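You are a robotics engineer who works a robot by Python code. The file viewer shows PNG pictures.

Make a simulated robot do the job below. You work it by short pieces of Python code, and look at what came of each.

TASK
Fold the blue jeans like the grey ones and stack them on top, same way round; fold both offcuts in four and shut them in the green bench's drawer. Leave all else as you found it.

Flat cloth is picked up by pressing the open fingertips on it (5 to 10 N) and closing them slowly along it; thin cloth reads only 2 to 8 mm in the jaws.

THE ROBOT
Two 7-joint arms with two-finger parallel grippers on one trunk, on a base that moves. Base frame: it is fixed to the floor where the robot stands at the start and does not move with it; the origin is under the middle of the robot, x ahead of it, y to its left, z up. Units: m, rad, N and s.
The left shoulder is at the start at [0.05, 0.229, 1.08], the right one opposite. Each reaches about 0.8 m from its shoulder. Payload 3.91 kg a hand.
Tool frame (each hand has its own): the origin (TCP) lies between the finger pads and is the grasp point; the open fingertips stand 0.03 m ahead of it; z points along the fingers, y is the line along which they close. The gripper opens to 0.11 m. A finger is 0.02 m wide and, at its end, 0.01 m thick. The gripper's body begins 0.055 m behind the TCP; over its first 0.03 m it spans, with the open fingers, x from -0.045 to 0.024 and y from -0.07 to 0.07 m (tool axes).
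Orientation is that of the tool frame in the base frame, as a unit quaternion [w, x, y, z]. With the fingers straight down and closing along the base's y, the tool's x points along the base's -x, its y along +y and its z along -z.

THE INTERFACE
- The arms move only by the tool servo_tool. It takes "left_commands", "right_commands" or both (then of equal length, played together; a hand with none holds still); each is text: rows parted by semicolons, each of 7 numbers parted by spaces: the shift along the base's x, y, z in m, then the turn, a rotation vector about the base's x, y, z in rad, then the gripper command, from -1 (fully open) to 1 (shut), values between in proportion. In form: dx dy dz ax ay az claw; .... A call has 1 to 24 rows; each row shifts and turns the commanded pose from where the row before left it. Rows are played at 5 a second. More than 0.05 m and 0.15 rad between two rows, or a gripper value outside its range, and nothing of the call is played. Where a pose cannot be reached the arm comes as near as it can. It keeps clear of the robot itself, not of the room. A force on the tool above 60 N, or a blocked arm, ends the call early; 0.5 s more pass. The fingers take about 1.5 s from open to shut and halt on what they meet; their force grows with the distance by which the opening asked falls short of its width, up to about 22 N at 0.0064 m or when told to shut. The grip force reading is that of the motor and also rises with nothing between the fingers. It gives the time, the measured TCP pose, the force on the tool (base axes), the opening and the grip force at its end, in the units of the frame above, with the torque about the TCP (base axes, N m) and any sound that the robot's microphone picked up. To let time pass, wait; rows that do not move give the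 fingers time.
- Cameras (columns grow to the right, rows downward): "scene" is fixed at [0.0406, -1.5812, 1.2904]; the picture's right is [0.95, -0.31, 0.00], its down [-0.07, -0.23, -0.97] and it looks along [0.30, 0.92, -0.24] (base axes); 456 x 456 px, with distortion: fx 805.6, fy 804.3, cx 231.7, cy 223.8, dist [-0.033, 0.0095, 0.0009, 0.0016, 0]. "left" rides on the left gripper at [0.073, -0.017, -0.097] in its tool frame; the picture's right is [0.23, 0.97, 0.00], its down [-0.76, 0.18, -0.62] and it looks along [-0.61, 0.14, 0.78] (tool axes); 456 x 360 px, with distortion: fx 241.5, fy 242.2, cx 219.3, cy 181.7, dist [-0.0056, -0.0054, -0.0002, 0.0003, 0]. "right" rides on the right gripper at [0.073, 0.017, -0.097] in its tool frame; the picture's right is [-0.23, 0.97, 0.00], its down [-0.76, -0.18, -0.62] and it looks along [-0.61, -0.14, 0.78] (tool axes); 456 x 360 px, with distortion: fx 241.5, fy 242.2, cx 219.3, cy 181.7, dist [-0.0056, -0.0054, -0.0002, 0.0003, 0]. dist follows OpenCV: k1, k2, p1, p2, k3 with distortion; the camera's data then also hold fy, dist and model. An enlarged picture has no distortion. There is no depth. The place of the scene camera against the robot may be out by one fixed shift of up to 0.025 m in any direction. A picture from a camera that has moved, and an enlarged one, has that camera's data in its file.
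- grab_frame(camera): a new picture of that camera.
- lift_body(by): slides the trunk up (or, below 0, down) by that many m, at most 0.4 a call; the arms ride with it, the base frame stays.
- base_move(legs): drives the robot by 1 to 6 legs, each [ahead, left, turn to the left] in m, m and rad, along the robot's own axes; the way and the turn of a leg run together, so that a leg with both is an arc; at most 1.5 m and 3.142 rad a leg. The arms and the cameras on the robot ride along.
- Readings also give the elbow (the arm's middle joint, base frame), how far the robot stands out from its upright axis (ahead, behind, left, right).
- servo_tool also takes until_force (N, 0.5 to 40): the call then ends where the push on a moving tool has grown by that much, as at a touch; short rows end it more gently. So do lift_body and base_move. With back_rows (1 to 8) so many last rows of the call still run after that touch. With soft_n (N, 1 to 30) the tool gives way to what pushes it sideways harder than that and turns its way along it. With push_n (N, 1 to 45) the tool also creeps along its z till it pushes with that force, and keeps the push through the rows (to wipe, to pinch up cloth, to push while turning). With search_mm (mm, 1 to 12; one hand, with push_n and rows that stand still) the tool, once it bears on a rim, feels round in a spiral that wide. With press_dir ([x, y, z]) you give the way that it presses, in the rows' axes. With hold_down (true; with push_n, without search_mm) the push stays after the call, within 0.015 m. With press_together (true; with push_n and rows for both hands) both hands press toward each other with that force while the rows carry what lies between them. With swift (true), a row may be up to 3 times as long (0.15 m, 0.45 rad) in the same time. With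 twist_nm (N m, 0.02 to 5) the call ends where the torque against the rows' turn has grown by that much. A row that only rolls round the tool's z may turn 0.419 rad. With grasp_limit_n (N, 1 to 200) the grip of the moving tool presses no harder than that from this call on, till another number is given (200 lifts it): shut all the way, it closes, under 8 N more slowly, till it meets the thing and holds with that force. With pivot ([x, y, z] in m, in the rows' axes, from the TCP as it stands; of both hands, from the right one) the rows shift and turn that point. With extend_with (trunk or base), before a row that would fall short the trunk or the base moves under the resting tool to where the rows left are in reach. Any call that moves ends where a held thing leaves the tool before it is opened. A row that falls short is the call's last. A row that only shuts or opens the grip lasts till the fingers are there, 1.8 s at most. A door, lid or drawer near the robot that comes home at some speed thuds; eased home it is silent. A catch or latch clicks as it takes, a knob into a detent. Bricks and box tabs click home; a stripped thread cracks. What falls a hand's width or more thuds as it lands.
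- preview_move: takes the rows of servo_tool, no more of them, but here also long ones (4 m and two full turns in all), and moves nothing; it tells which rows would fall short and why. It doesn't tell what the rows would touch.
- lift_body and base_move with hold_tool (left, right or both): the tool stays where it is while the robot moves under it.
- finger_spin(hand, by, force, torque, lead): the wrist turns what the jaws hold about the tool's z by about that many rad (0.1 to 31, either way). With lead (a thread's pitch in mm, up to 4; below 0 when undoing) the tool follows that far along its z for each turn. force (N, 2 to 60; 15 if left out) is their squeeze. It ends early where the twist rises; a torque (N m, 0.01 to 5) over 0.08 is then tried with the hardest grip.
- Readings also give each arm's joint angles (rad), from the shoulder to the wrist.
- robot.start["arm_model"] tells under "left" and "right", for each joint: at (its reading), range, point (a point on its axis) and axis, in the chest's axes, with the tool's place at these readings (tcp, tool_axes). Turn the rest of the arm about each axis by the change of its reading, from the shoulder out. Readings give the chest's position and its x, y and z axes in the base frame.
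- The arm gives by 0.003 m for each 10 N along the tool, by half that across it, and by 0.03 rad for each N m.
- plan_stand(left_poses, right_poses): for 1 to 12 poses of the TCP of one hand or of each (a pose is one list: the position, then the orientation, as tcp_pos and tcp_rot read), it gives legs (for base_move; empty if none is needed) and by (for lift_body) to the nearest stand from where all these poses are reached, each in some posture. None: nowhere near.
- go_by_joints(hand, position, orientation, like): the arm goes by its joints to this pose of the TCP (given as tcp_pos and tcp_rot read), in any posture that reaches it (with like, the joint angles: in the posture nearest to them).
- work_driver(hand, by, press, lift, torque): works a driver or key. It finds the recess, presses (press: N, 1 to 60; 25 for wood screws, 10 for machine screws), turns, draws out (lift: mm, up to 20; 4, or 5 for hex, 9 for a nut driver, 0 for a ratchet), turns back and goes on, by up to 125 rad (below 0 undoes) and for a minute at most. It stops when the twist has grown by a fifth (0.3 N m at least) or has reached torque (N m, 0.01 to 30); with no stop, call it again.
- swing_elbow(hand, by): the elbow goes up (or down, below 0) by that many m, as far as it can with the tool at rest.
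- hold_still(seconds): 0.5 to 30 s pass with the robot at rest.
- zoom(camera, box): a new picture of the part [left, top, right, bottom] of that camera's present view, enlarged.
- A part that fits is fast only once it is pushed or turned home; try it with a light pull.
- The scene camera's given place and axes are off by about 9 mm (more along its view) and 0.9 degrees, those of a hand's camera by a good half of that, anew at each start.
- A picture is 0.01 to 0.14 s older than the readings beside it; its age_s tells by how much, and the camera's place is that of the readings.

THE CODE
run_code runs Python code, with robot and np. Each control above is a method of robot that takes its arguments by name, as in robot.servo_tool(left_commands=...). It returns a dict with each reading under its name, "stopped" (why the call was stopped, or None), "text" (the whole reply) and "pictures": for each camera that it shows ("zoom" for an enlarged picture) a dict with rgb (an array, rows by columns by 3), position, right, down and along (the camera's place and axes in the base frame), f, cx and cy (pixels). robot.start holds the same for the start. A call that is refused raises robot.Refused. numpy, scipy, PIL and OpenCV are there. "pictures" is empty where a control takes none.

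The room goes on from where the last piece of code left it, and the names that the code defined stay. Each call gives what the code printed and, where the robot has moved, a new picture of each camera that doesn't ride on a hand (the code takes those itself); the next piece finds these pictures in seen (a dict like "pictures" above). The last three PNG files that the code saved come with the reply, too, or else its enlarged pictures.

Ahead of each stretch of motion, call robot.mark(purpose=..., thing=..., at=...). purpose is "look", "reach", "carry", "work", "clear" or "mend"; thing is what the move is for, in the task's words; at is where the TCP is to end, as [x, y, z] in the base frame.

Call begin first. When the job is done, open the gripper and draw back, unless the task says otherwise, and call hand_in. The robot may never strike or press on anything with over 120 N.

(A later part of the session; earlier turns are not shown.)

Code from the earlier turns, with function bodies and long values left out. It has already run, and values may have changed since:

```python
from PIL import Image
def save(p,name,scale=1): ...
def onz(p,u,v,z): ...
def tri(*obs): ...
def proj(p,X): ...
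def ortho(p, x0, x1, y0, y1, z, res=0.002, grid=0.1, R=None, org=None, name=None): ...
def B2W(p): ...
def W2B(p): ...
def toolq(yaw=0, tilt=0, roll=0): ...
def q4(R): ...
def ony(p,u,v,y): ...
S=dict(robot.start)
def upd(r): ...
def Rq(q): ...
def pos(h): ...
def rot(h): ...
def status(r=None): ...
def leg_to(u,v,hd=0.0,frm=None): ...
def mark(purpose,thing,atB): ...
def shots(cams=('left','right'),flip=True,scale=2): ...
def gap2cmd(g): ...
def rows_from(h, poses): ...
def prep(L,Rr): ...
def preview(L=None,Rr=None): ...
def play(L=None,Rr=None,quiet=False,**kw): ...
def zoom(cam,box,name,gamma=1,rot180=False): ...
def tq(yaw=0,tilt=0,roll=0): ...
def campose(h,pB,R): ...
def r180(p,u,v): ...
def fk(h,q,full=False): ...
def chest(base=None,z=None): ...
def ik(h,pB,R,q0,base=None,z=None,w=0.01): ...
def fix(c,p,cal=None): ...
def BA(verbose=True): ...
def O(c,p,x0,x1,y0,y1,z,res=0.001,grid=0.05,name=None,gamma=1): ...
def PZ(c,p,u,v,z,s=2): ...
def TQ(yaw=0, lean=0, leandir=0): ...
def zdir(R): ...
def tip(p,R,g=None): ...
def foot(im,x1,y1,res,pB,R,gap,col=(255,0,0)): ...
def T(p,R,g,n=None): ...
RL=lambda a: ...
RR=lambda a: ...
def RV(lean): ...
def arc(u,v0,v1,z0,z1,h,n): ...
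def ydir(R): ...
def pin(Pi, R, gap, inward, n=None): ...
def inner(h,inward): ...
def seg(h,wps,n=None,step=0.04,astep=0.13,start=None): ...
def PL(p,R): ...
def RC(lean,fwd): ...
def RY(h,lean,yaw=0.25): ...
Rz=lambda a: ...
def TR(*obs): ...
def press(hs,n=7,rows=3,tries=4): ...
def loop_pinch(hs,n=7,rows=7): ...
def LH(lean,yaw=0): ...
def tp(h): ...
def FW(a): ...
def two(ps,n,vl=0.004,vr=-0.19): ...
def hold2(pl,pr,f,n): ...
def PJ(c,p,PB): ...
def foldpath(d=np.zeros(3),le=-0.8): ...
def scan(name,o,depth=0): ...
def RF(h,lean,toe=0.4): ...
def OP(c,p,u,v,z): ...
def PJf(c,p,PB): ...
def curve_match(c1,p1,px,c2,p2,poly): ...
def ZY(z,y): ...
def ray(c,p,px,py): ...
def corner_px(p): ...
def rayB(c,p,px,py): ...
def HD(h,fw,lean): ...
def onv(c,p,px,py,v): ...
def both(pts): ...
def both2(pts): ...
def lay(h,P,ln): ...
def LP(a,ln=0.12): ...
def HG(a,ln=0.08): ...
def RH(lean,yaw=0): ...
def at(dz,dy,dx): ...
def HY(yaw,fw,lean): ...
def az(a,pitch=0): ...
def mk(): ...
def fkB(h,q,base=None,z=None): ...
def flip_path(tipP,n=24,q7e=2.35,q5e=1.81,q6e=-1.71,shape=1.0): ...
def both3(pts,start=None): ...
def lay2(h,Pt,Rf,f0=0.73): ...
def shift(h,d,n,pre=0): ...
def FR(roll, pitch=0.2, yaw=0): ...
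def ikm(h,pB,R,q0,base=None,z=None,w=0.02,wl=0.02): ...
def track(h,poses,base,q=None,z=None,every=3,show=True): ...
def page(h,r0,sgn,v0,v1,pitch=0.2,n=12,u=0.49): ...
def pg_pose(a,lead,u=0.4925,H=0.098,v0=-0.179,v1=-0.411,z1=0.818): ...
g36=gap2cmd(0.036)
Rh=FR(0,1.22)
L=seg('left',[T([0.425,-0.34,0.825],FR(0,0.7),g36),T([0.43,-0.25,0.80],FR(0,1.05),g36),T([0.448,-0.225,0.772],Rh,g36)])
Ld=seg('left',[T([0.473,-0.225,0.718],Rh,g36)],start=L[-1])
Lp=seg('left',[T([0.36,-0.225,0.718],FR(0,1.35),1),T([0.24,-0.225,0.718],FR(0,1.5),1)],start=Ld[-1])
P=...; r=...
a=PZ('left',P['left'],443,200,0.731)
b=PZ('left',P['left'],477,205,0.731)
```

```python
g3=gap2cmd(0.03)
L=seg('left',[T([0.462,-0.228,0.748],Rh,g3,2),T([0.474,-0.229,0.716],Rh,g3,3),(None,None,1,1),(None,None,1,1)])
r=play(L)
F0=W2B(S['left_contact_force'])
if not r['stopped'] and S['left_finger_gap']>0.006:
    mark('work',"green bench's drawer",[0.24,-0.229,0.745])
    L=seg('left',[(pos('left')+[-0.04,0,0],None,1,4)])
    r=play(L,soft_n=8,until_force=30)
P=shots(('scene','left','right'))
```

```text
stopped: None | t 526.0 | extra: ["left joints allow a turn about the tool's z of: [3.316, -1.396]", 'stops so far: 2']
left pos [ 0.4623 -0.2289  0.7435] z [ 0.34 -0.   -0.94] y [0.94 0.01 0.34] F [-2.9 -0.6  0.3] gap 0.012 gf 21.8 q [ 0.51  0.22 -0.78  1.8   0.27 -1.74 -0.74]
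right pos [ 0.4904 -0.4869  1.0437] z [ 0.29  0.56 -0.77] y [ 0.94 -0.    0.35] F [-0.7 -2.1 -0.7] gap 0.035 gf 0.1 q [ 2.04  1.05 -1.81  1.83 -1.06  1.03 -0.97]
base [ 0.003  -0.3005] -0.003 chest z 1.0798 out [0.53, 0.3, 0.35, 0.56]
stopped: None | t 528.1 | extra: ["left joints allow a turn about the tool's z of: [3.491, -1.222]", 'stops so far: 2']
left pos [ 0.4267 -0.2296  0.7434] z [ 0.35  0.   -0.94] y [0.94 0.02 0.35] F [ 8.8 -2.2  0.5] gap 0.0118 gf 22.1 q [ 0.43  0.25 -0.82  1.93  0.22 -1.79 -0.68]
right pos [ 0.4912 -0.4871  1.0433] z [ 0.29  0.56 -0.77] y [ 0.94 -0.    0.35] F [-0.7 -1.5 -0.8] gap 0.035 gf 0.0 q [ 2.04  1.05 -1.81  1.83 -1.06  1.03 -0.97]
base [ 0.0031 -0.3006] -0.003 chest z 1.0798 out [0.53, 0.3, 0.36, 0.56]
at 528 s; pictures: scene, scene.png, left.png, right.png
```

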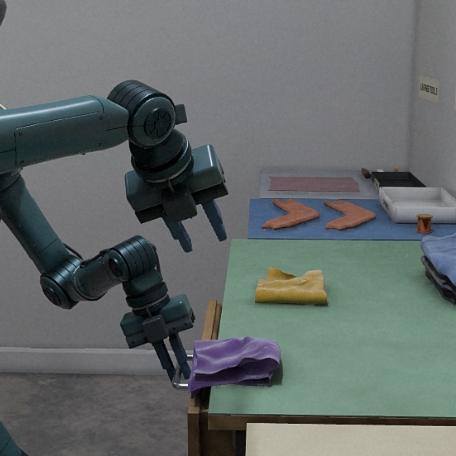

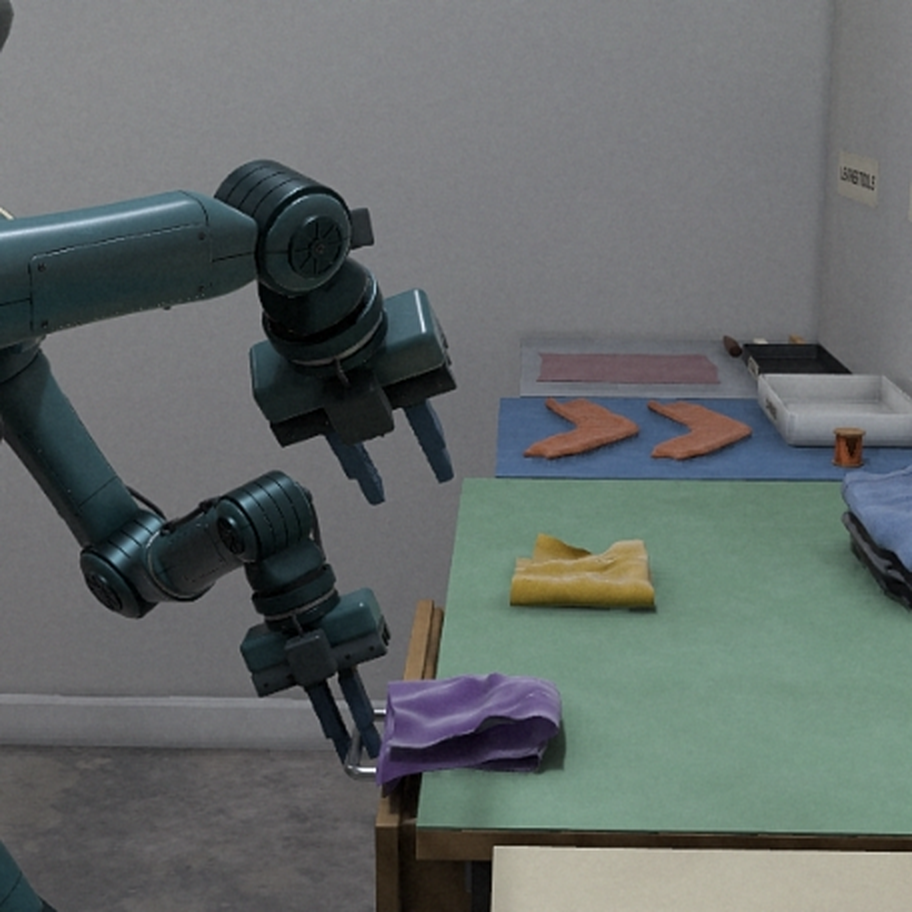

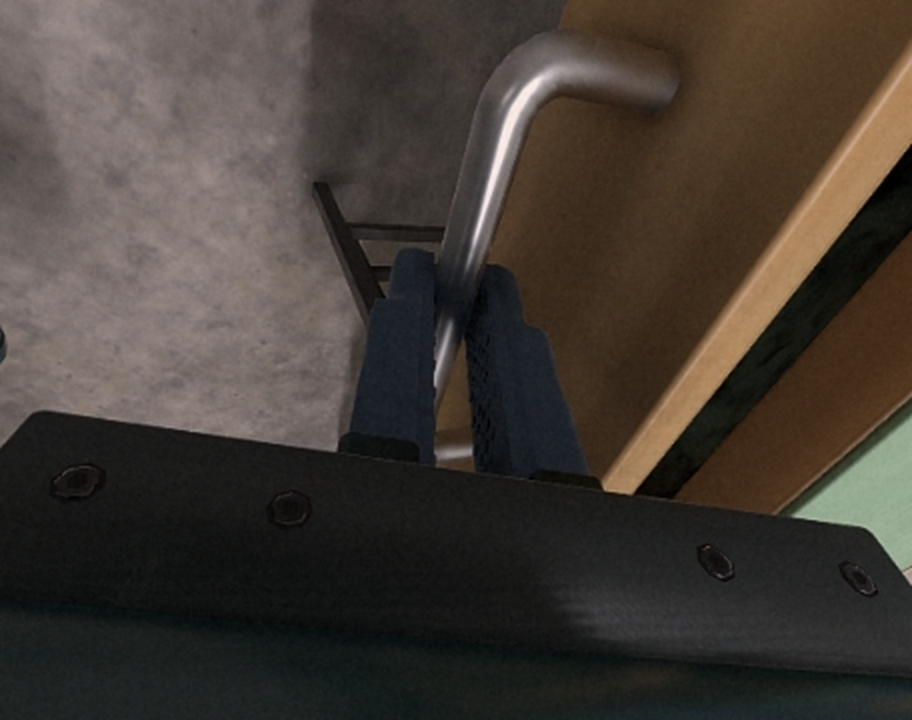

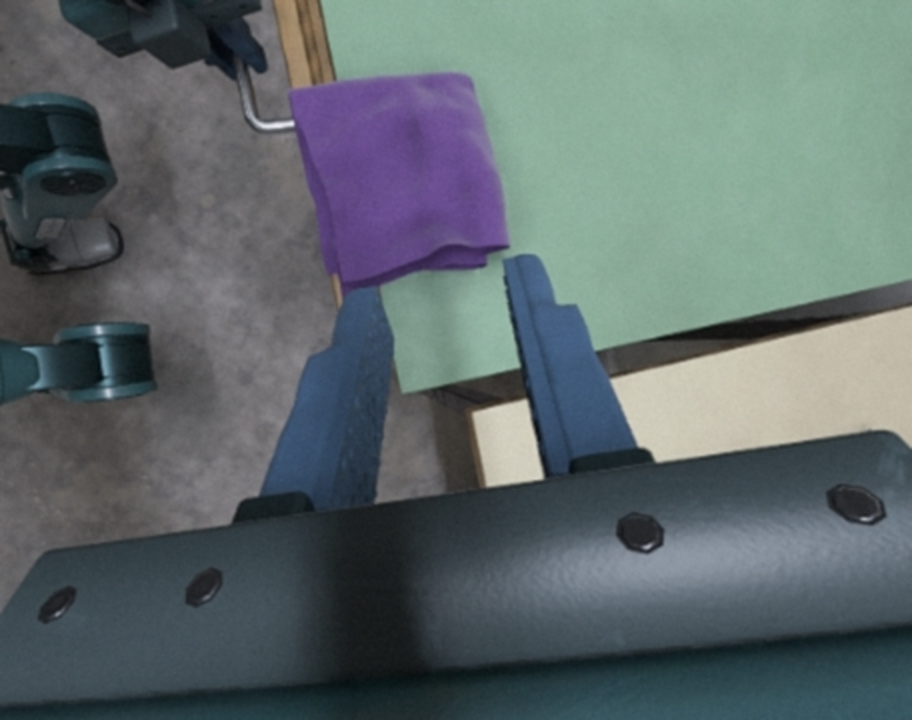

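```python
print(onv('scene',P['scene'],378,815,-0.48),onv('scene',P['scene'],417,857,-0.524))
bar=pos('left')+0.014*zdir(rot('left'));print(bar)
def atbar(du,pitch,g=1,n=None):
    R=FR(0,pitch);w=(bar+[du,0,0]-0.014*zdir(R),R,g);return w+(n,) if n else w
L=seg('left',[atbar(-0.13,1.42,1,7)]);L2=seg('left',[atbar(-0.20,1.5,1,5)],start=L[-1])
r=preview(L+L2)
if 'every row' in r['text']:
    r=play(L,soft_n=8)
    if not r['stopped'] and W2B(S['left_contact_force'])[0]<20:
        r=play(seg('left',[atbar(-0.20,1.5,1,5)]),soft_n=8,until_force=15)
    P=shots(('scene','left','right'))
```

```text
[ 0.4758 -0.48    0.7876] [ 0.5055 -0.524   0.7812]
[ 0.4316 -0.2296  0.7303]
every row is in reach
stopped: None | t 530.0 | extra: ["left joints allow a turn about the tool's z of: [3.84, -3.316]", 'stops so far: 2']
left pos [ 0.2998 -0.2316  0.7449] z [ 0.15 -0.02 -0.99] y [0.99 0.01 0.15] F [ 8.8 -6.3  0.4] gap 0.0122 gf 22.4 q [ 0.3   0.32 -0.92  2.22  0.35 -2.01 -0.48]
right pos [ 0.4911 -0.4874  1.0432] z [ 0.29  0.56 -0.77] y [ 0.94 -0.    0.35] F [-1.  -2.  -0.7] gap 0.035 gf 0.1 q [ 2.04  1.05 -1.81  1.83 -1.06  1.03 -0.97]
base [ 0.003  -0.3006] -0.003 chest z 1.0798 out [0.53, 0.3, 0.38, 0.56]
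stopped: None | t 533.1 | extra: ["left joints allow a turn about the tool's z of: [4.189, -2.967]", 'stops so far: 2']
left pos [ 0.2302 -0.2329  0.7452] z [ 0.07 -0.   -1.  ] y [1.   0.03 0.07] F [ 8.7 -8.4 -0.2] gap 0.0118 gf 22.6 q [ 0.41  0.42 -1.19  2.35  0.53 -2.02 -0.12]
right pos [ 0.4911 -0.4875  1.0432] z [ 0.29  0.56 -0.77] y [ 0.94 -0.    0.35] F [-0.4 -1.5 -0.8] gap 0.035 gf 0.1 q [ 2.04  1.05 -1.81  1.83 -1.06  1.03 -0.97]
base [ 0.0031 -0.3006] -0.003 chest z 1.0798 out [0.53, 0.3, 0.4, 0.56]
at 533 s; pictures: scene, scene.png, left.png, right.png
```

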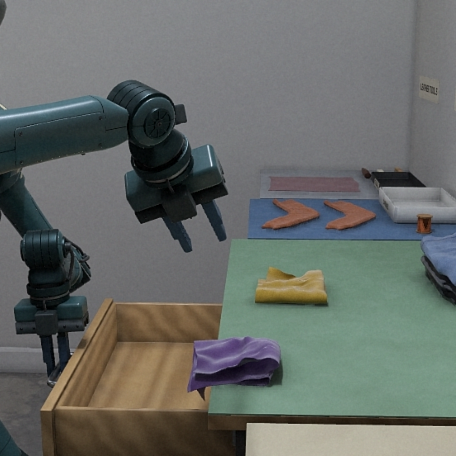

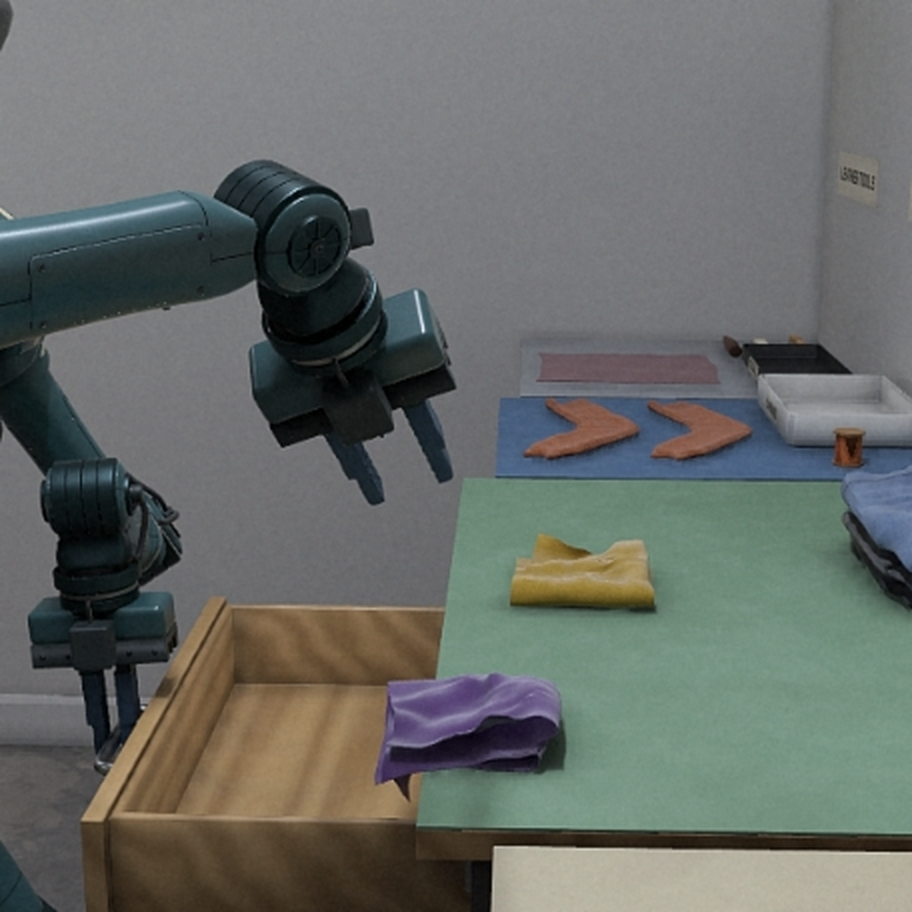

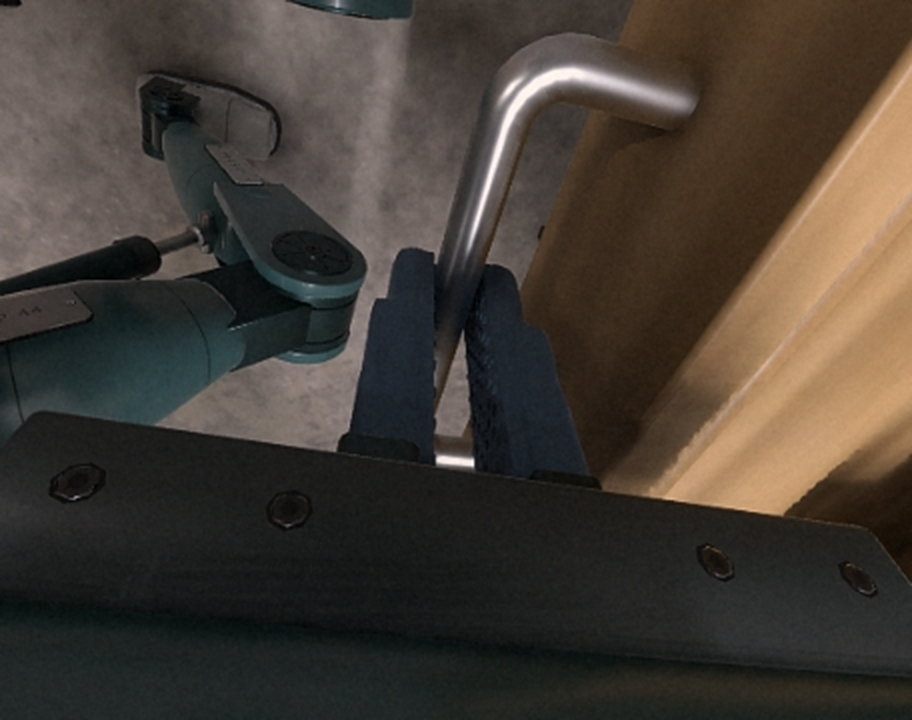

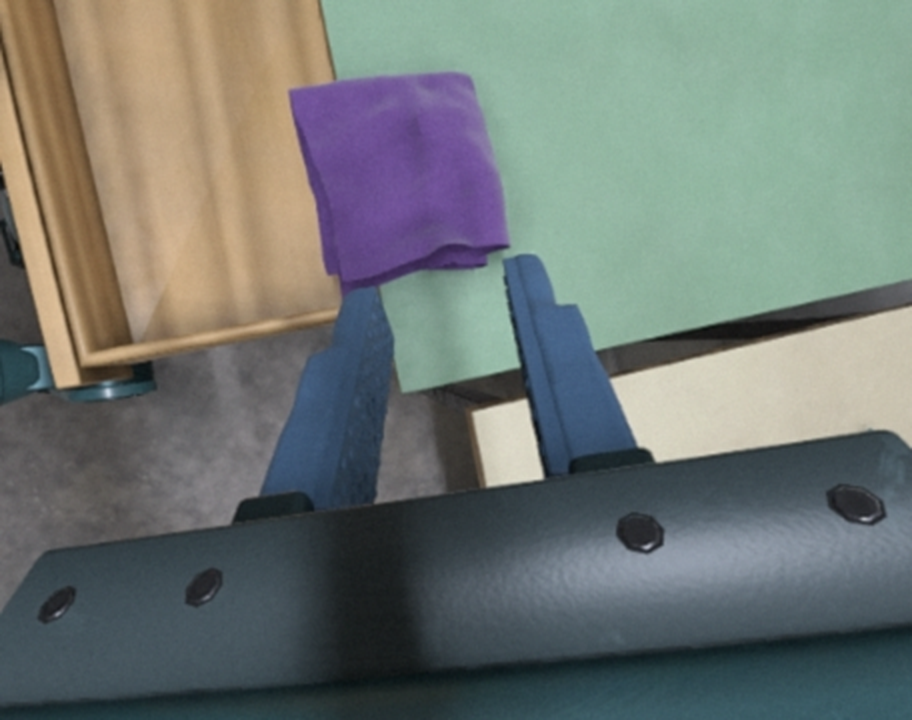

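```python
print('front panel top right outer',TR(('scene',P['scene'],82,822),('right',P['right'],57,388)))
print('front panel top right inner',TR(('scene',P['scene'],104,822),('right',P['right'],80,385)))
print('box top right inner',TR(('scene',P['scene'],120,814),('right',P['right'],92,350)))
# floor's front line: scene (234,684)-(180,810); right (55,0)-(131,343)
for px in [(234,684),(207,748),(181,808)]:
    print('floor',curve_match('scene',P['scene'],px,'right',P['right'],[(-12,-300),(55,0),(131,343)]))
for z in (0.68,0.69,0.70):
    print(z,PZ('scene',P['scene'],234,684,z),PZ('right',P['right'],55,0,z),PZ('right',P['right'],131,343,z))
print('left wall top',PZ('scene',P['scene'],232,606,0.775),PZ('scene',P['scene'],440,610,0.775),PZ('scene',P['scene'],210,598,0.782))
z1=zoom('scene',[30,280,230,456],'z1.png',0.8)
z2=zoom('right',[0,0,220,210],'z2.png',0.9)
```

```text
front panel top right outer (array([ 0.2722, -0.4716,  0.7693]), [0.0005, 0.0005])
front panel top right inner (array([ 0.2875, -0.4723,  0.7705]), [0.0006, 0.0006])
box top right inner (array([ 0.2945, -0.4488,  0.7643]), [0.0019, 0.0019])
floor (array([0.28  , 0.0219, 0.6753]), 0.0, array([  16., -176.]))
floor (array([ 0.2926, -0.1658,  0.69  ]), 0.0001, array([60., 24.]))
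floor (array([ 0.2878, -0.2478,  0.6722]), 0.0001, array([ 84., 130.]))
0.68 [0.2823 0.0103 0.68  ] [ 0.2883 -0.1384  0.68  ] [ 0.2929 -0.4406  0.68  ]
0.69 [ 0.2873 -0.0146  0.69  ] [ 0.2919 -0.1456  0.69  ] [ 0.2964 -0.4415  0.69  ]
0.7 [ 0.2923 -0.0395  0.7   ] [ 0.2955 -0.1528  0.7   ] [ 0.3    -0.4424  0.7   ]
left wall top [ 0.2901 -0.0309  0.775 ] [ 0.4862 -0.0223  0.775 ] [ 0.2691 -0.0303  0.782 ]
at 533 s; pictures: z1.png, z2.png
```

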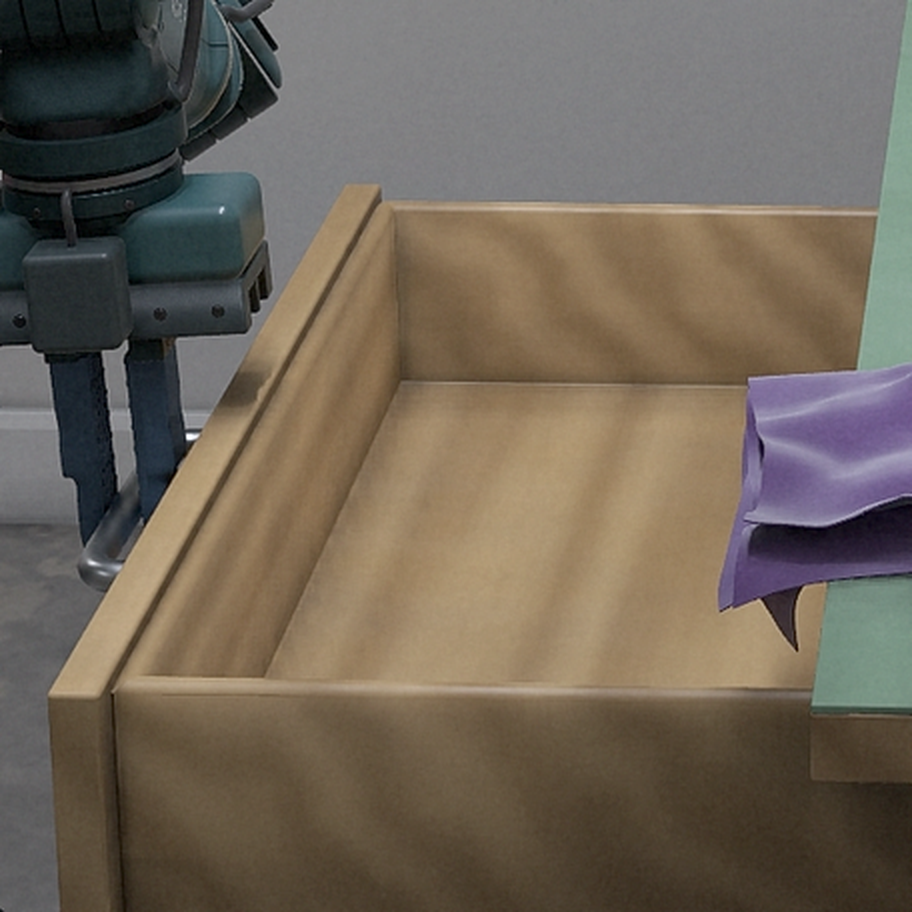

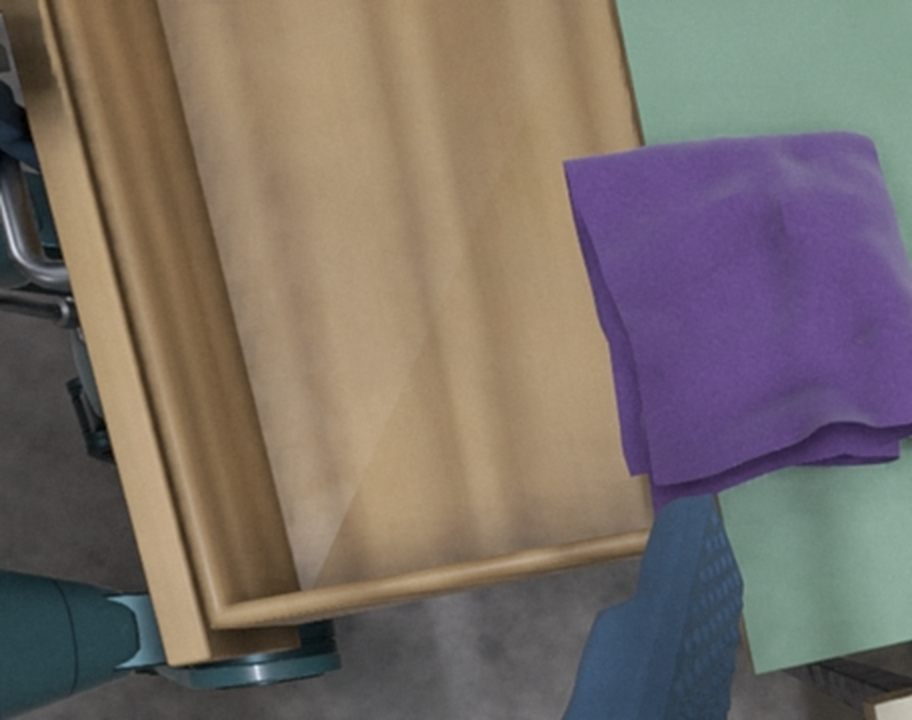

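```python
g6=gap2cmd(0.062)
t=tp('left')
L=seg('left',[(pos('left')+[0.002,0,0],None,g3,3),T(t+[0.0,0,0.075],FR(0,1.5),g3,2),T([0.36,-0.15,0.87],FR(0,1.35),g36),T([0.56,-0.04,0.91],FR(0,1.4),g36)])
Rp=FR(0,0.38)
Rr=seg('right',[(None,None,None,5),T([0.44,-0.40,0.91],HD('right',0.8,0.25),g6),T([0.435,-0.36,0.822],Rp,g6)])
Rg_=seg('right',[T([0.494,-0.358,0.806],Rp,1)],start=Rr[-1])
Rc_=seg('right',[T([0.475,-0.355,0.86],FR(0,0.55,0.1),1),T([0.42,-0.26,0.87],FR(0,0.75,1.0),1),T([0.42,-0.12,0.82],FR(0,0.85,1.571),1),T([0.42,-0.145,0.705],FR(0,0.8,1.571),1)],start=Rg_[-1])
print(len(L),len(Rr))
r=preview(L,Rr)
r=preview(L,Rr+Rg_+Rc_)
track('right',Rr+Rg_+Rc_,None,every=2)
```

```text
16 14
every row is in reach
every row is in reach
   0 [ 2.04  1.04 -1.81  1.82 -1.06  1.03 -0.97] 0.0 0.0 dq 0.01 [ 0.21 -0.79  1.15]
   2 [ 2.04  1.04 -1.81  1.82 -1.06  1.03 -0.97] 0.0 0.0 dq 0.0 [ 0.21 -0.79  1.15]
   4 [ 2.04  1.04 -1.81  1.82 -1.06  1.03 -0.97] 0.0 0.0 dq 0.0 [ 0.21 -0.79  1.15]
   6 [ 2.05  1.05 -1.9   2.14 -1.56  0.86 -0.54] 0.0 0.0 dq 0.28 [ 0.21 -0.79  1.15]
   8 [ 1.93  0.94 -1.92  2.37 -2.19  0.99 -0.01] 0.0 0.0 dq 0.31 [ 0.24 -0.77  1.14]
   10 [ 1.78  0.69 -2.03  2.45 -2.67  1.32  0.38] 0.0001 0.0 dq 0.23 [ 0.3  -0.71  1.12]
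   12 [ 1.81  0.22 -2.36  2.34 -2.83  1.62  0.87] 0.0001 0.001 dq 0.25 [ 0.35 -0.58  1.14]
   14 [ 1.8  -0.02 -2.5   2.15 -2.78  1.64  1.05] 0.0001 0.001 dq 0.1 [ 0.36 -0.51  1.13]
   16 [ 1.85  0.14 -2.4   2.16 -2.79  1.47  0.86] 0.0001 0.001 dq 0.14 [ 0.35 -0.56  1.15]
   18 [ 1.89  0.33 -2.26  2.26 -2.75  1.31  0.58] 0.0001 0.001 dq 0.11 [ 0.34 -0.61  1.16]
   20 [ 1.85  0.43 -2.18  2.28 -2.78  1.13  0.33] 0.0001 0.001 dq 0.13 [ 0.33 -0.65  1.15]
   22 [ 1.71  0.55 -2.    2.26 -2.69  0.96 -0.05] 0.0 0.0 dq 0.2 [ 0.32 -0.68  1.11]
   24 [ 1.69  0.58 -1.93  2.22 -2.5   0.77 -0.37] 0.0 0.0 dq 0.14 [ 0.32 -0.68  1.1 ]
   26 [ 1.77  0.45 -2.02  2.08 -2.28  0.54 -0.61] 0.0 0.0 dq 0.12 [ 0.33 -0.65  1.13]
   28 [ 1.88  0.19 -2.17  1.85 -1.87  0.26 -0.99] 0.0 0.0 dq 0.27 [ 0.35 -0.57  1.16]
   30 [ 1.6   0.1  -1.91  1.56 -1.36  0.53 -1.82] 0.0 0.0 dq 0.32 [ 0.36 -0.54  1.08]
   32 [ 1.44  0.13 -1.98  1.5  -1.41  0.41 -1.93] 0.0 0.0 dq 0.09 [ 0.36 -0.55  1.03]
   33 [ 1.33  0.15 -1.98  1.44 -1.41  0.37 -2.05] 0.0 0.0 dq 0.11 [ 0.35 -0.56  1.  ]
at 533 s; pictures: scene
```

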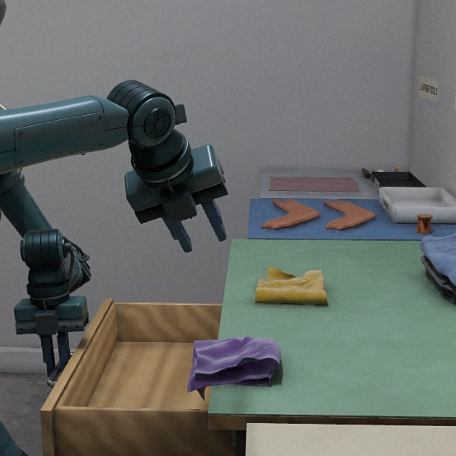

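```python
Rr=seg('right',[(None,None,None,5),T([0.44,-0.40,0.91],HD('right',0.8,0.25),g6),T([0.438,-0.358,0.815],Rp,g6)])
mark('reach','purple offcut',Rr[-1][0])
r=play(L,Rr)
P=shots(('scene','left','right'))
```

```text
stopped: None | t 537.7 | extra: ["left joints allow a turn about the tool's z of: [2.094, -4.014]", "right joints allow a turn about the tool's z of: [2.094, -4.189]", 'stops so far: 2']
left pos [ 0.5516 -0.0371  0.9383] z [ 0.16  0.02 -0.99] y [ 0.99 -0.02  0.16] F [-0.4 -0.1  0.3] gap 0.036 gf 0.1 q [ 1.45  0.78 -1.24  1.51  1.35 -1.7  -0.9 ]
right pos [ 0.4109 -0.3571  0.8268] z [ 0.93 -0.   -0.37] y [0.37 0.   0.93] F [-0.2 -4.8 -3.5] gap 0.0624 gf 0.1 q [ 1.7   0.06 -2.42  2.21 -2.84  1.77  0.96]
base [ 0.003  -0.3005] -0.003 chest z 1.0801 out [0.6, 0.3, 0.5, 0.31]
at 538 s; pictures: scene, scene.png, left.png, right.png
```

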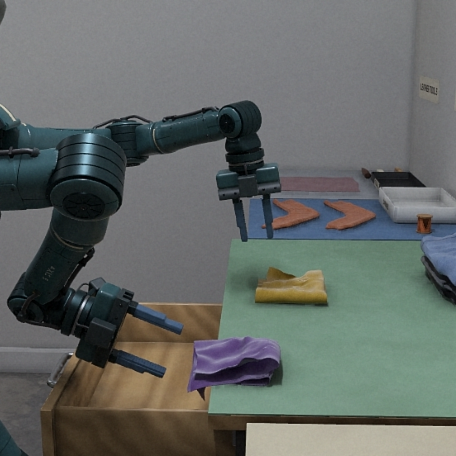

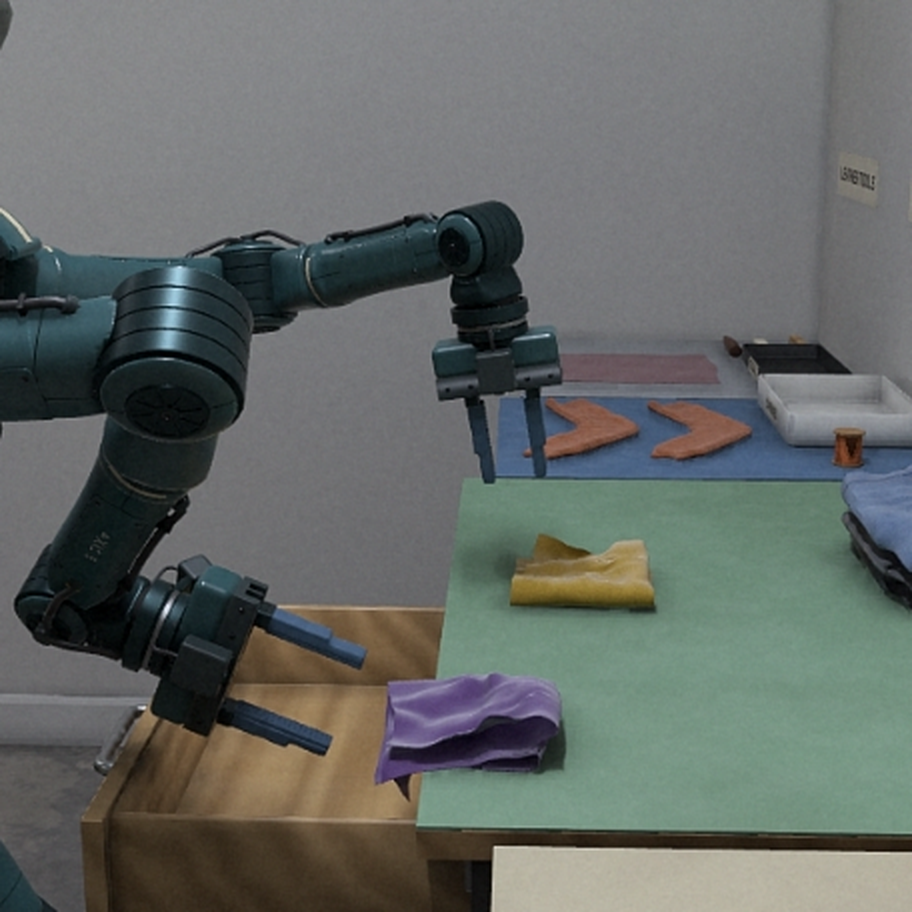

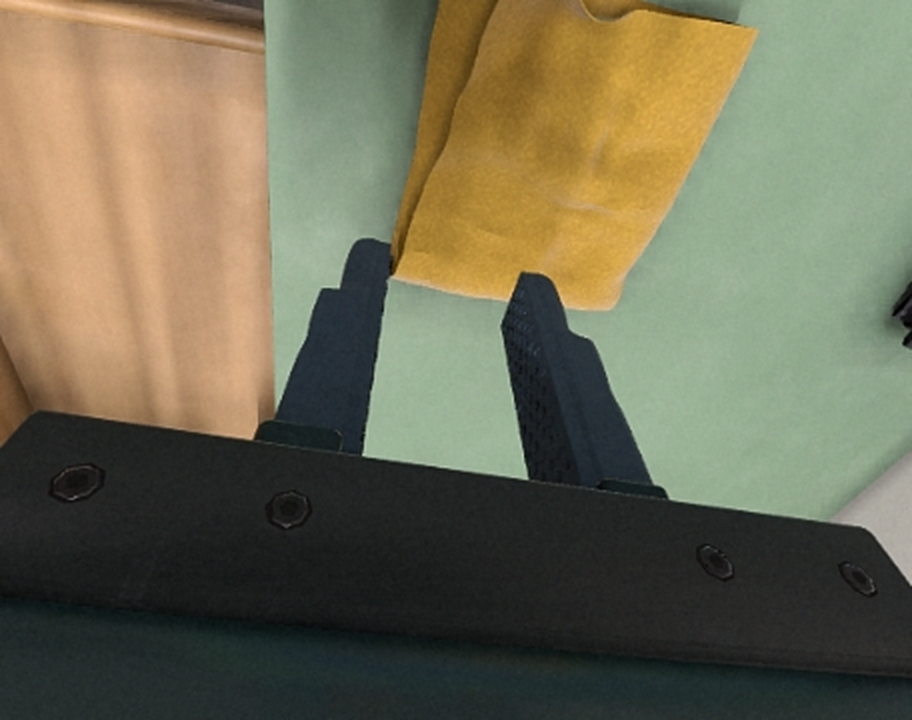

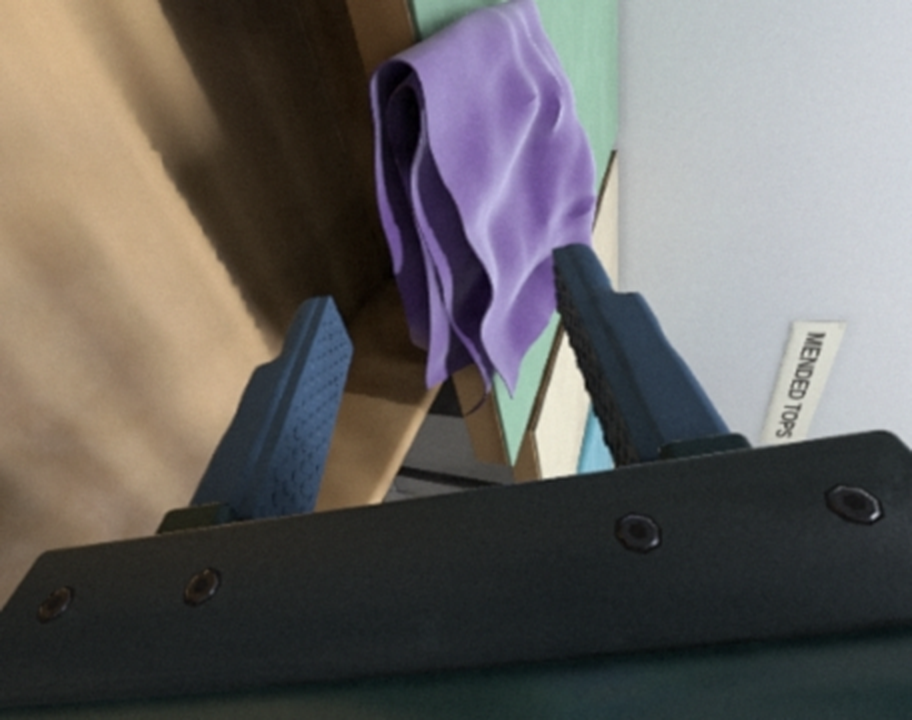

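```python
for nm,pxs in [('top',[(425,110),(440,180),(470,240),(490,290)]),('bot',[(372,100),(376,190),(396,272),(412,340)])]:
    for px in pxs:
        o,d=rayB('right',P['right'],*px)
        print(nm,px,[(o+d*(u-o[0])/d[0]).round(3) for u in(0.47,0.48)])
print('edge',PZ('right',P['right'],408,0,0.803),PZ('right',P['right'],513,463,0.803))
print('corner',TR(('right',P['right'],513,463),('scene',P['scene'],418,826)))
print(onv('scene',P['scene'],208,735,-0.40),onv('scene',P['scene'],155,712,-0.40))
z2=zoom('right',[150,0,320,220],'z2.png',0.6)
Image.open('z2.png').rotate(90,expand=True).save('z2.png')
print('yellow',[PZ('left',P['left'],*px,0.815) for px in[(392,277),(616,309),(757,30),(438,0),(470,85)]])
```

```text
top (425, 110) [array([ 0.47 , -0.315,  0.806]), array([ 0.48 , -0.317,  0.801])]
top (440, 180) [array([ 0.47 , -0.336,  0.806]), array([ 0.48 , -0.34 ,  0.801])]
top (470, 240) [array([ 0.47 , -0.358,  0.813]), array([ 0.48 , -0.362,  0.808])]
top (490, 290) [array([ 0.47 , -0.378,  0.817]), array([ 0.48 , -0.384,  0.812])]
bot (372, 100) [array([ 0.47 , -0.31 ,  0.789]), array([ 0.48 , -0.312,  0.783])]
bot (376, 190) [array([ 0.47 , -0.338,  0.781]), array([ 0.48 , -0.341,  0.775])]
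bot (396, 272) [array([ 0.47 , -0.37 ,  0.779]), array([ 0.48 , -0.376,  0.772])]
bot (412, 340) [array([ 0.47 , -0.403,  0.777]), array([ 0.48 , -0.411,  0.77 ])]
edge [ 0.4809 -0.289   0.803 ] [ 0.4912 -0.5048  0.803 ]
corner (array([ 0.5041, -0.5194,  0.799 ]), [0.0019, 0.0019])
[ 0.3452 -0.4     0.8051] [ 0.3073 -0.4     0.8212]
yellow [array([ 0.5568, -0.0899,  0.815 ]), array([ 0.6908, -0.096 ,  0.815 ]), array([0.6917, 0.043 , 0.815 ]), array([0.557 , 0.0256, 0.815 ]), array([0.5757, 0.001 , 0.815 ])]
at 538 s; pictures: z2.png
```

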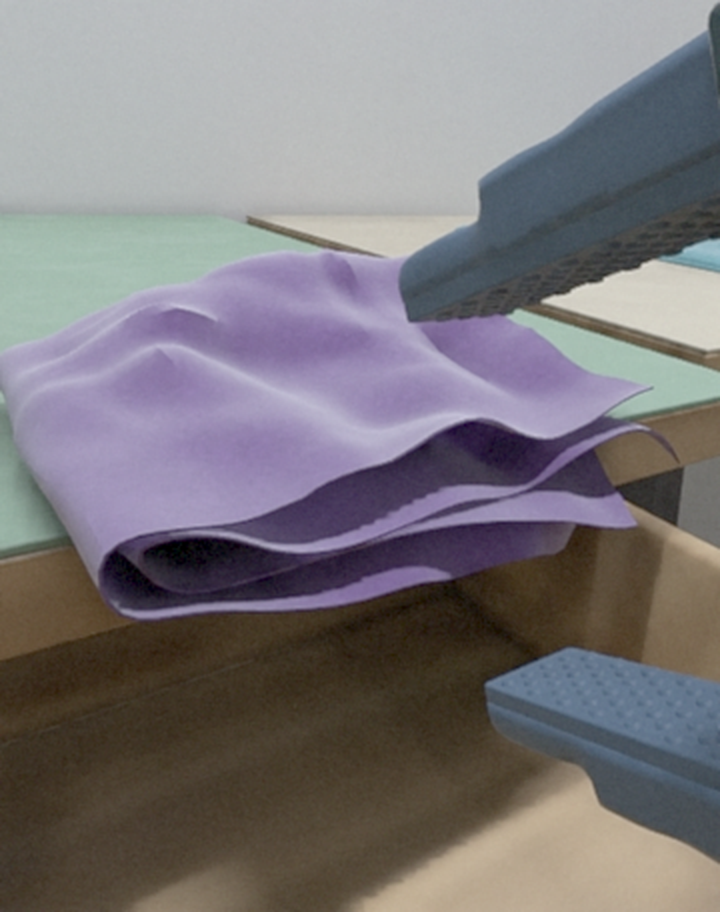

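```python
z1=zoom('scene',[140,305,230,395],'z1.png',0.7)
R=rot('right');y=ydir(R);t=tp('right');g=S['right_finger_gap']
im=Image.open('z1.png').convert('RGB');from PIL import ImageDraw
d=ImageDraw.Draw(im)
def dot(PB,c='red'):
    x=PJ('scene',z1,PB);d.ellipse([x[0]-3,x[1]-3,x[0]+3,x[1]+3],fill=c)
for s in(1,-1):
    for dv in(-0.01,0.01): dot(t+s*y*g/2+[0,dv,0])
for v in(-0.52,-0.48,-0.44,-0.28,-0.24): dot([0.4965-0.016*(v+0.16),v,0.803],'blue')
im.save('z1.png')
im=Image.open('right.png').convert('RGB');d=ImageDraw.Draw(im)
for s in(1,-1):
    for dv in(-0.01,0.01):
        x=PJ('right',P['right'],t+s*y*g/2+[0,dv,0]);d.ellipse([x[0]-3,x[1]-3,x[0]+3,x[1]+3],fill='red')
for v in(-0.52,-0.48,-0.44,-0.30,-0.29):
    for z in(0.803,0.779):
        x=PJ('right',P['right'],[0.4965-0.016*(v+0.16),v,z]);d.ellipse([x[0]-3,x[1]-3,x[0]+3,x[1]+3],fill='blue')
im.save('z2.png')
```

```text
at 538 s; pictures: z1.png, z2.png
```

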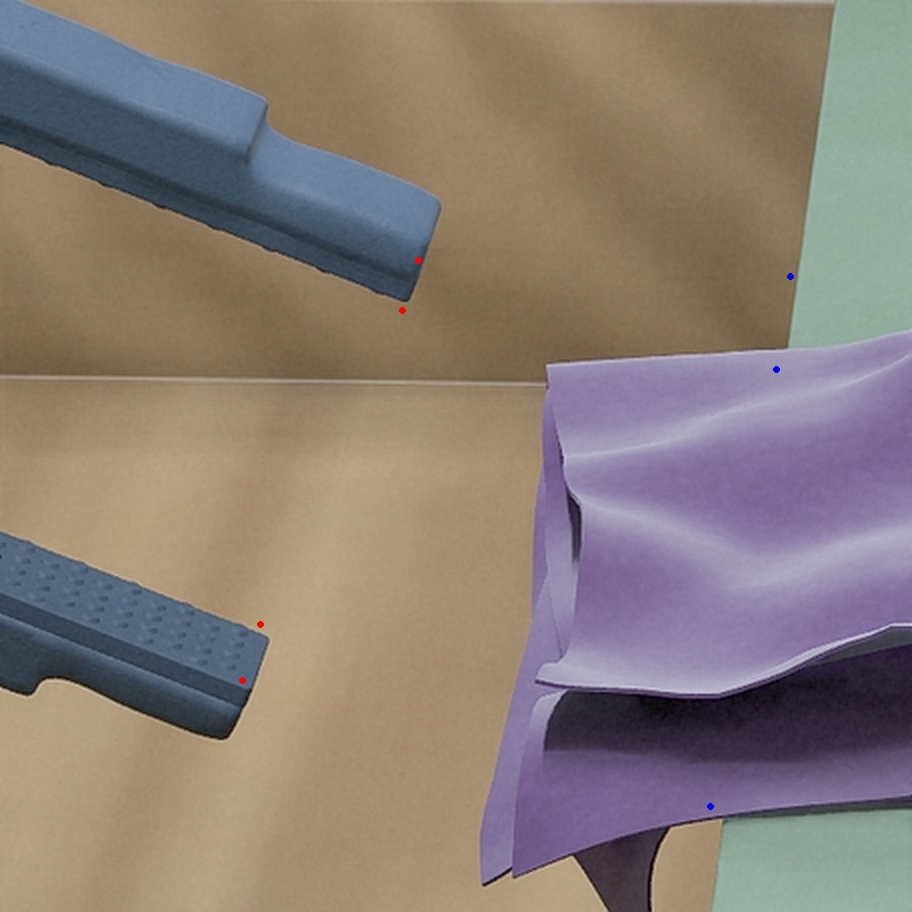

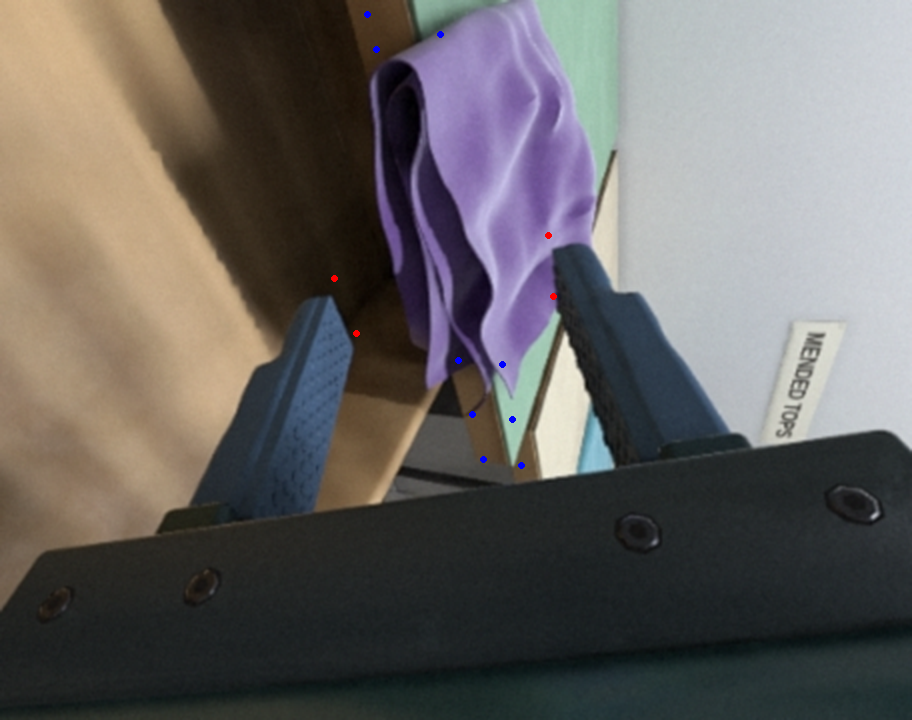

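```python
g7=gap2cmd(0.072)
Rr=seg('right',[T([0.465,-0.358,0.806],Rp,g7,2),T([0.497,-0.358,0.801],Rp,g7,2),T([0.4975,-0.358,0.805],Rp,gap2cmd(0.035),3),T([0.498,-0.358,0.808],Rp,gap2cmd(0.014),2),(None,None,1,1),(None,None,1,1)])
r=preview(None,Rr)
if 'every row' in r['text']:
    r=play(None,Rr)
    z2=zoom('right',[150,0,320,220],'z2.png',0.6)
    Image.open('z2.png').rotate(90,expand=True).save('z2.png')
    z1=zoom('scene',[180,315,290,405],'z1.png',0.6)
```

```text
every row is in reach
stopped: None | t 545.1 | extra: ["right joints allow a turn about the tool's z of: [2.094, -4.014]", 'stops so far: 2']
left pos [ 0.5515 -0.0367  0.938 ] z [ 0.16  0.02 -0.99] y [ 0.99 -0.01  0.16] F [-0.4  0.2  0.3] gap 0.036 gf 0.0 q [ 1.45  0.78 -1.24  1.51  1.35 -1.7  -0.9 ]
right pos [ 0.4696 -0.3585  0.8191] z [ 0.93 -0.   -0.37] y [0.37 0.   0.93] F [ 0.1 -4.4 -3.9] gap 0.0042 gf 4.6 q [ 1.77  0.07 -2.48  2.06 -2.84  1.55  0.96]
base [ 0.003  -0.3006] -0.003 chest z 1.0777 out [0.6, 0.3, 0.5, 0.31]
at 545 s; pictures: scene, z2.png, z1.png
```

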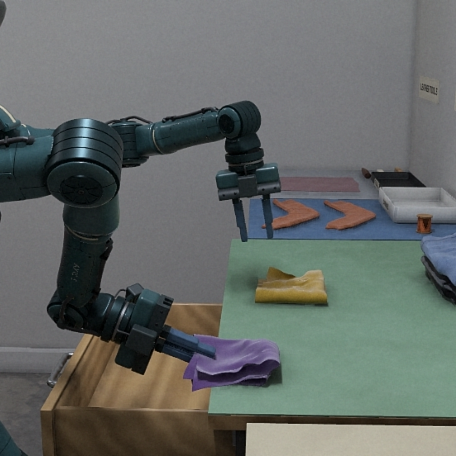

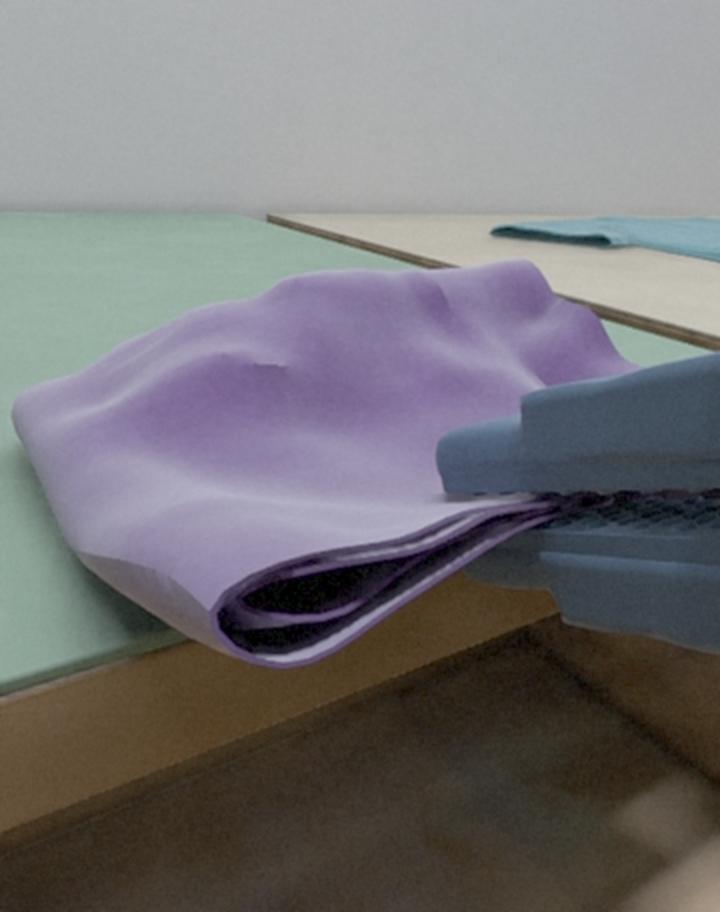

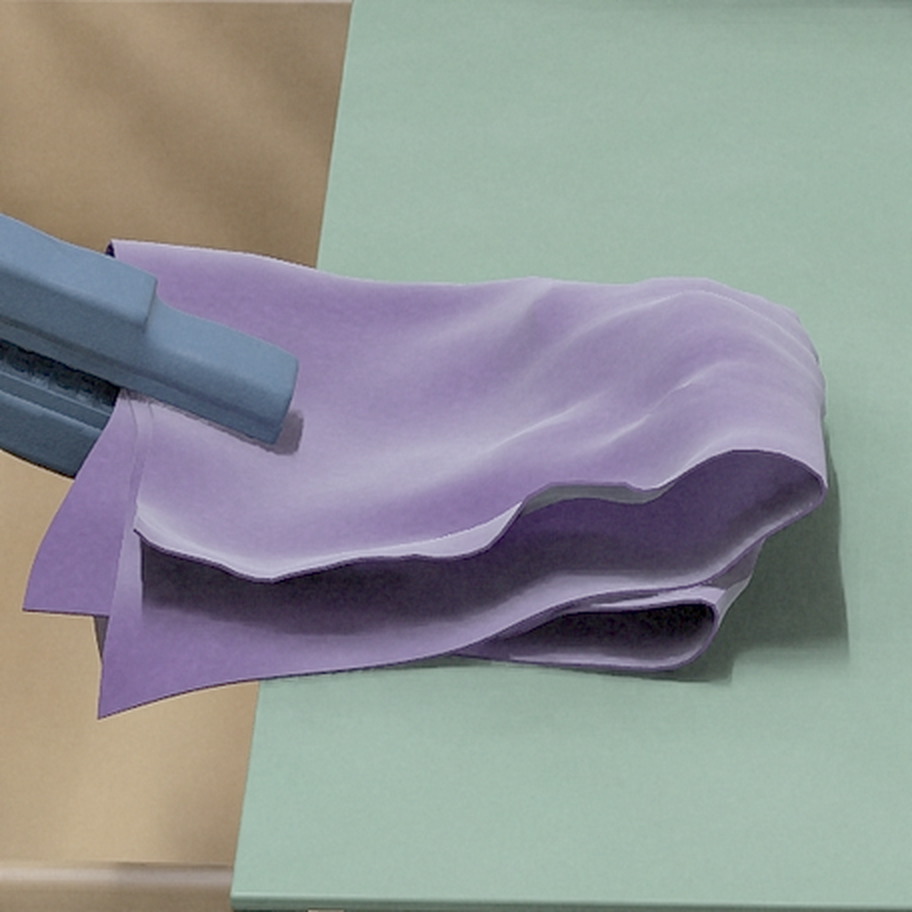

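```python
mark('carry','purple offcut',[0.42,-0.167,0.725])
Rr=seg('right',[(None,None,1,1),T([0.493,-0.357,0.835],FR(0,0.36,0.02),1,2),T([0.475,-0.345,0.872],FR(0,0.36,0.2),1,3)])
Rr2=seg('right',[T([0.44,-0.27,0.875],FR(0,0.42,0.9),1),T([0.42,-0.17,0.85],FR(0,0.5,1.571),1)],start=Rr[-1])
r=preview(None,Rr+Rr2)
if 'every row' in r['text']:
    r=play(None,Rr)
    P=shots(('scene','right'))
    z1=zoom('scene',[160,290,290,420],'z1.png',0.6)
```

```text
right hand would fall short: row 6, 7, 8, 9, 10, 11, 12, 13, 14, 15, 16, 17, 18 (row 6: joint 3, 5 at its end (1 is at the shoulder); short by 0.006 m and 0.035 rad; another posture of the arm reaches the last pose; with extend_with the robot looks for a place from which the rows are in reach)
at 545 s; pictures: scene
```

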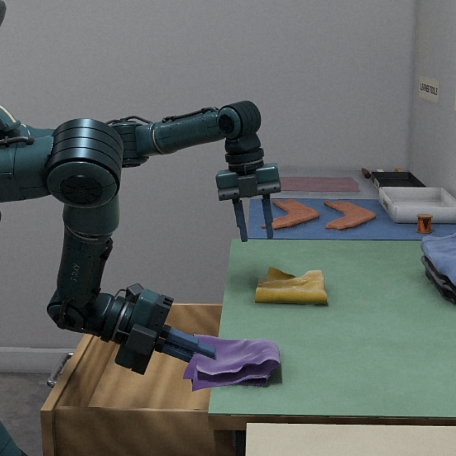

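```python
for p1,p2,p3 in [(0.46,0.58,0.62),(0.5,0.65,0.7),(0.55,0.75,0.8)]:
    Rr=seg('right',[(None,None,1,1),T([0.493,-0.357,0.835],FR(0,0.42,0.02),1,2),T([0.475,-0.345,0.875],FR(0,p1,0.15),1,3)])
    Rr2=seg('right',[T([0.44,-0.27,0.875],FR(0,p2,0.9),1),T([0.42,-0.17,0.85],FR(0,p3,1.571),1)],start=Rr[-1])
    Rr3=seg('right',[T([0.42,-0.12,0.78],FR(0,0.8,1.571),1),T([0.42,-0.145,0.705],FR(0,0.8,1.571),1)],start=Rr2[-1])
    r=preview(None,Rr+Rr2+Rr3)
    if 'every row' in r['text']: print(p1,p2,p3);break
```

```text
right hand would fall short: row 8, 9, 10, 11, 12, 13, 14, 15, 16, 17, 18 (row 8: joint 3, 5 at its end (1 is at the shoulder); short by 0.007 m and 0.105 rad; another posture of the arm reaches the last pose; with extend_with the robot looks for a place from which the rows are in reach)
every row is in reach
0.5 0.65 0.7
at 545 s; pictures: scene
```

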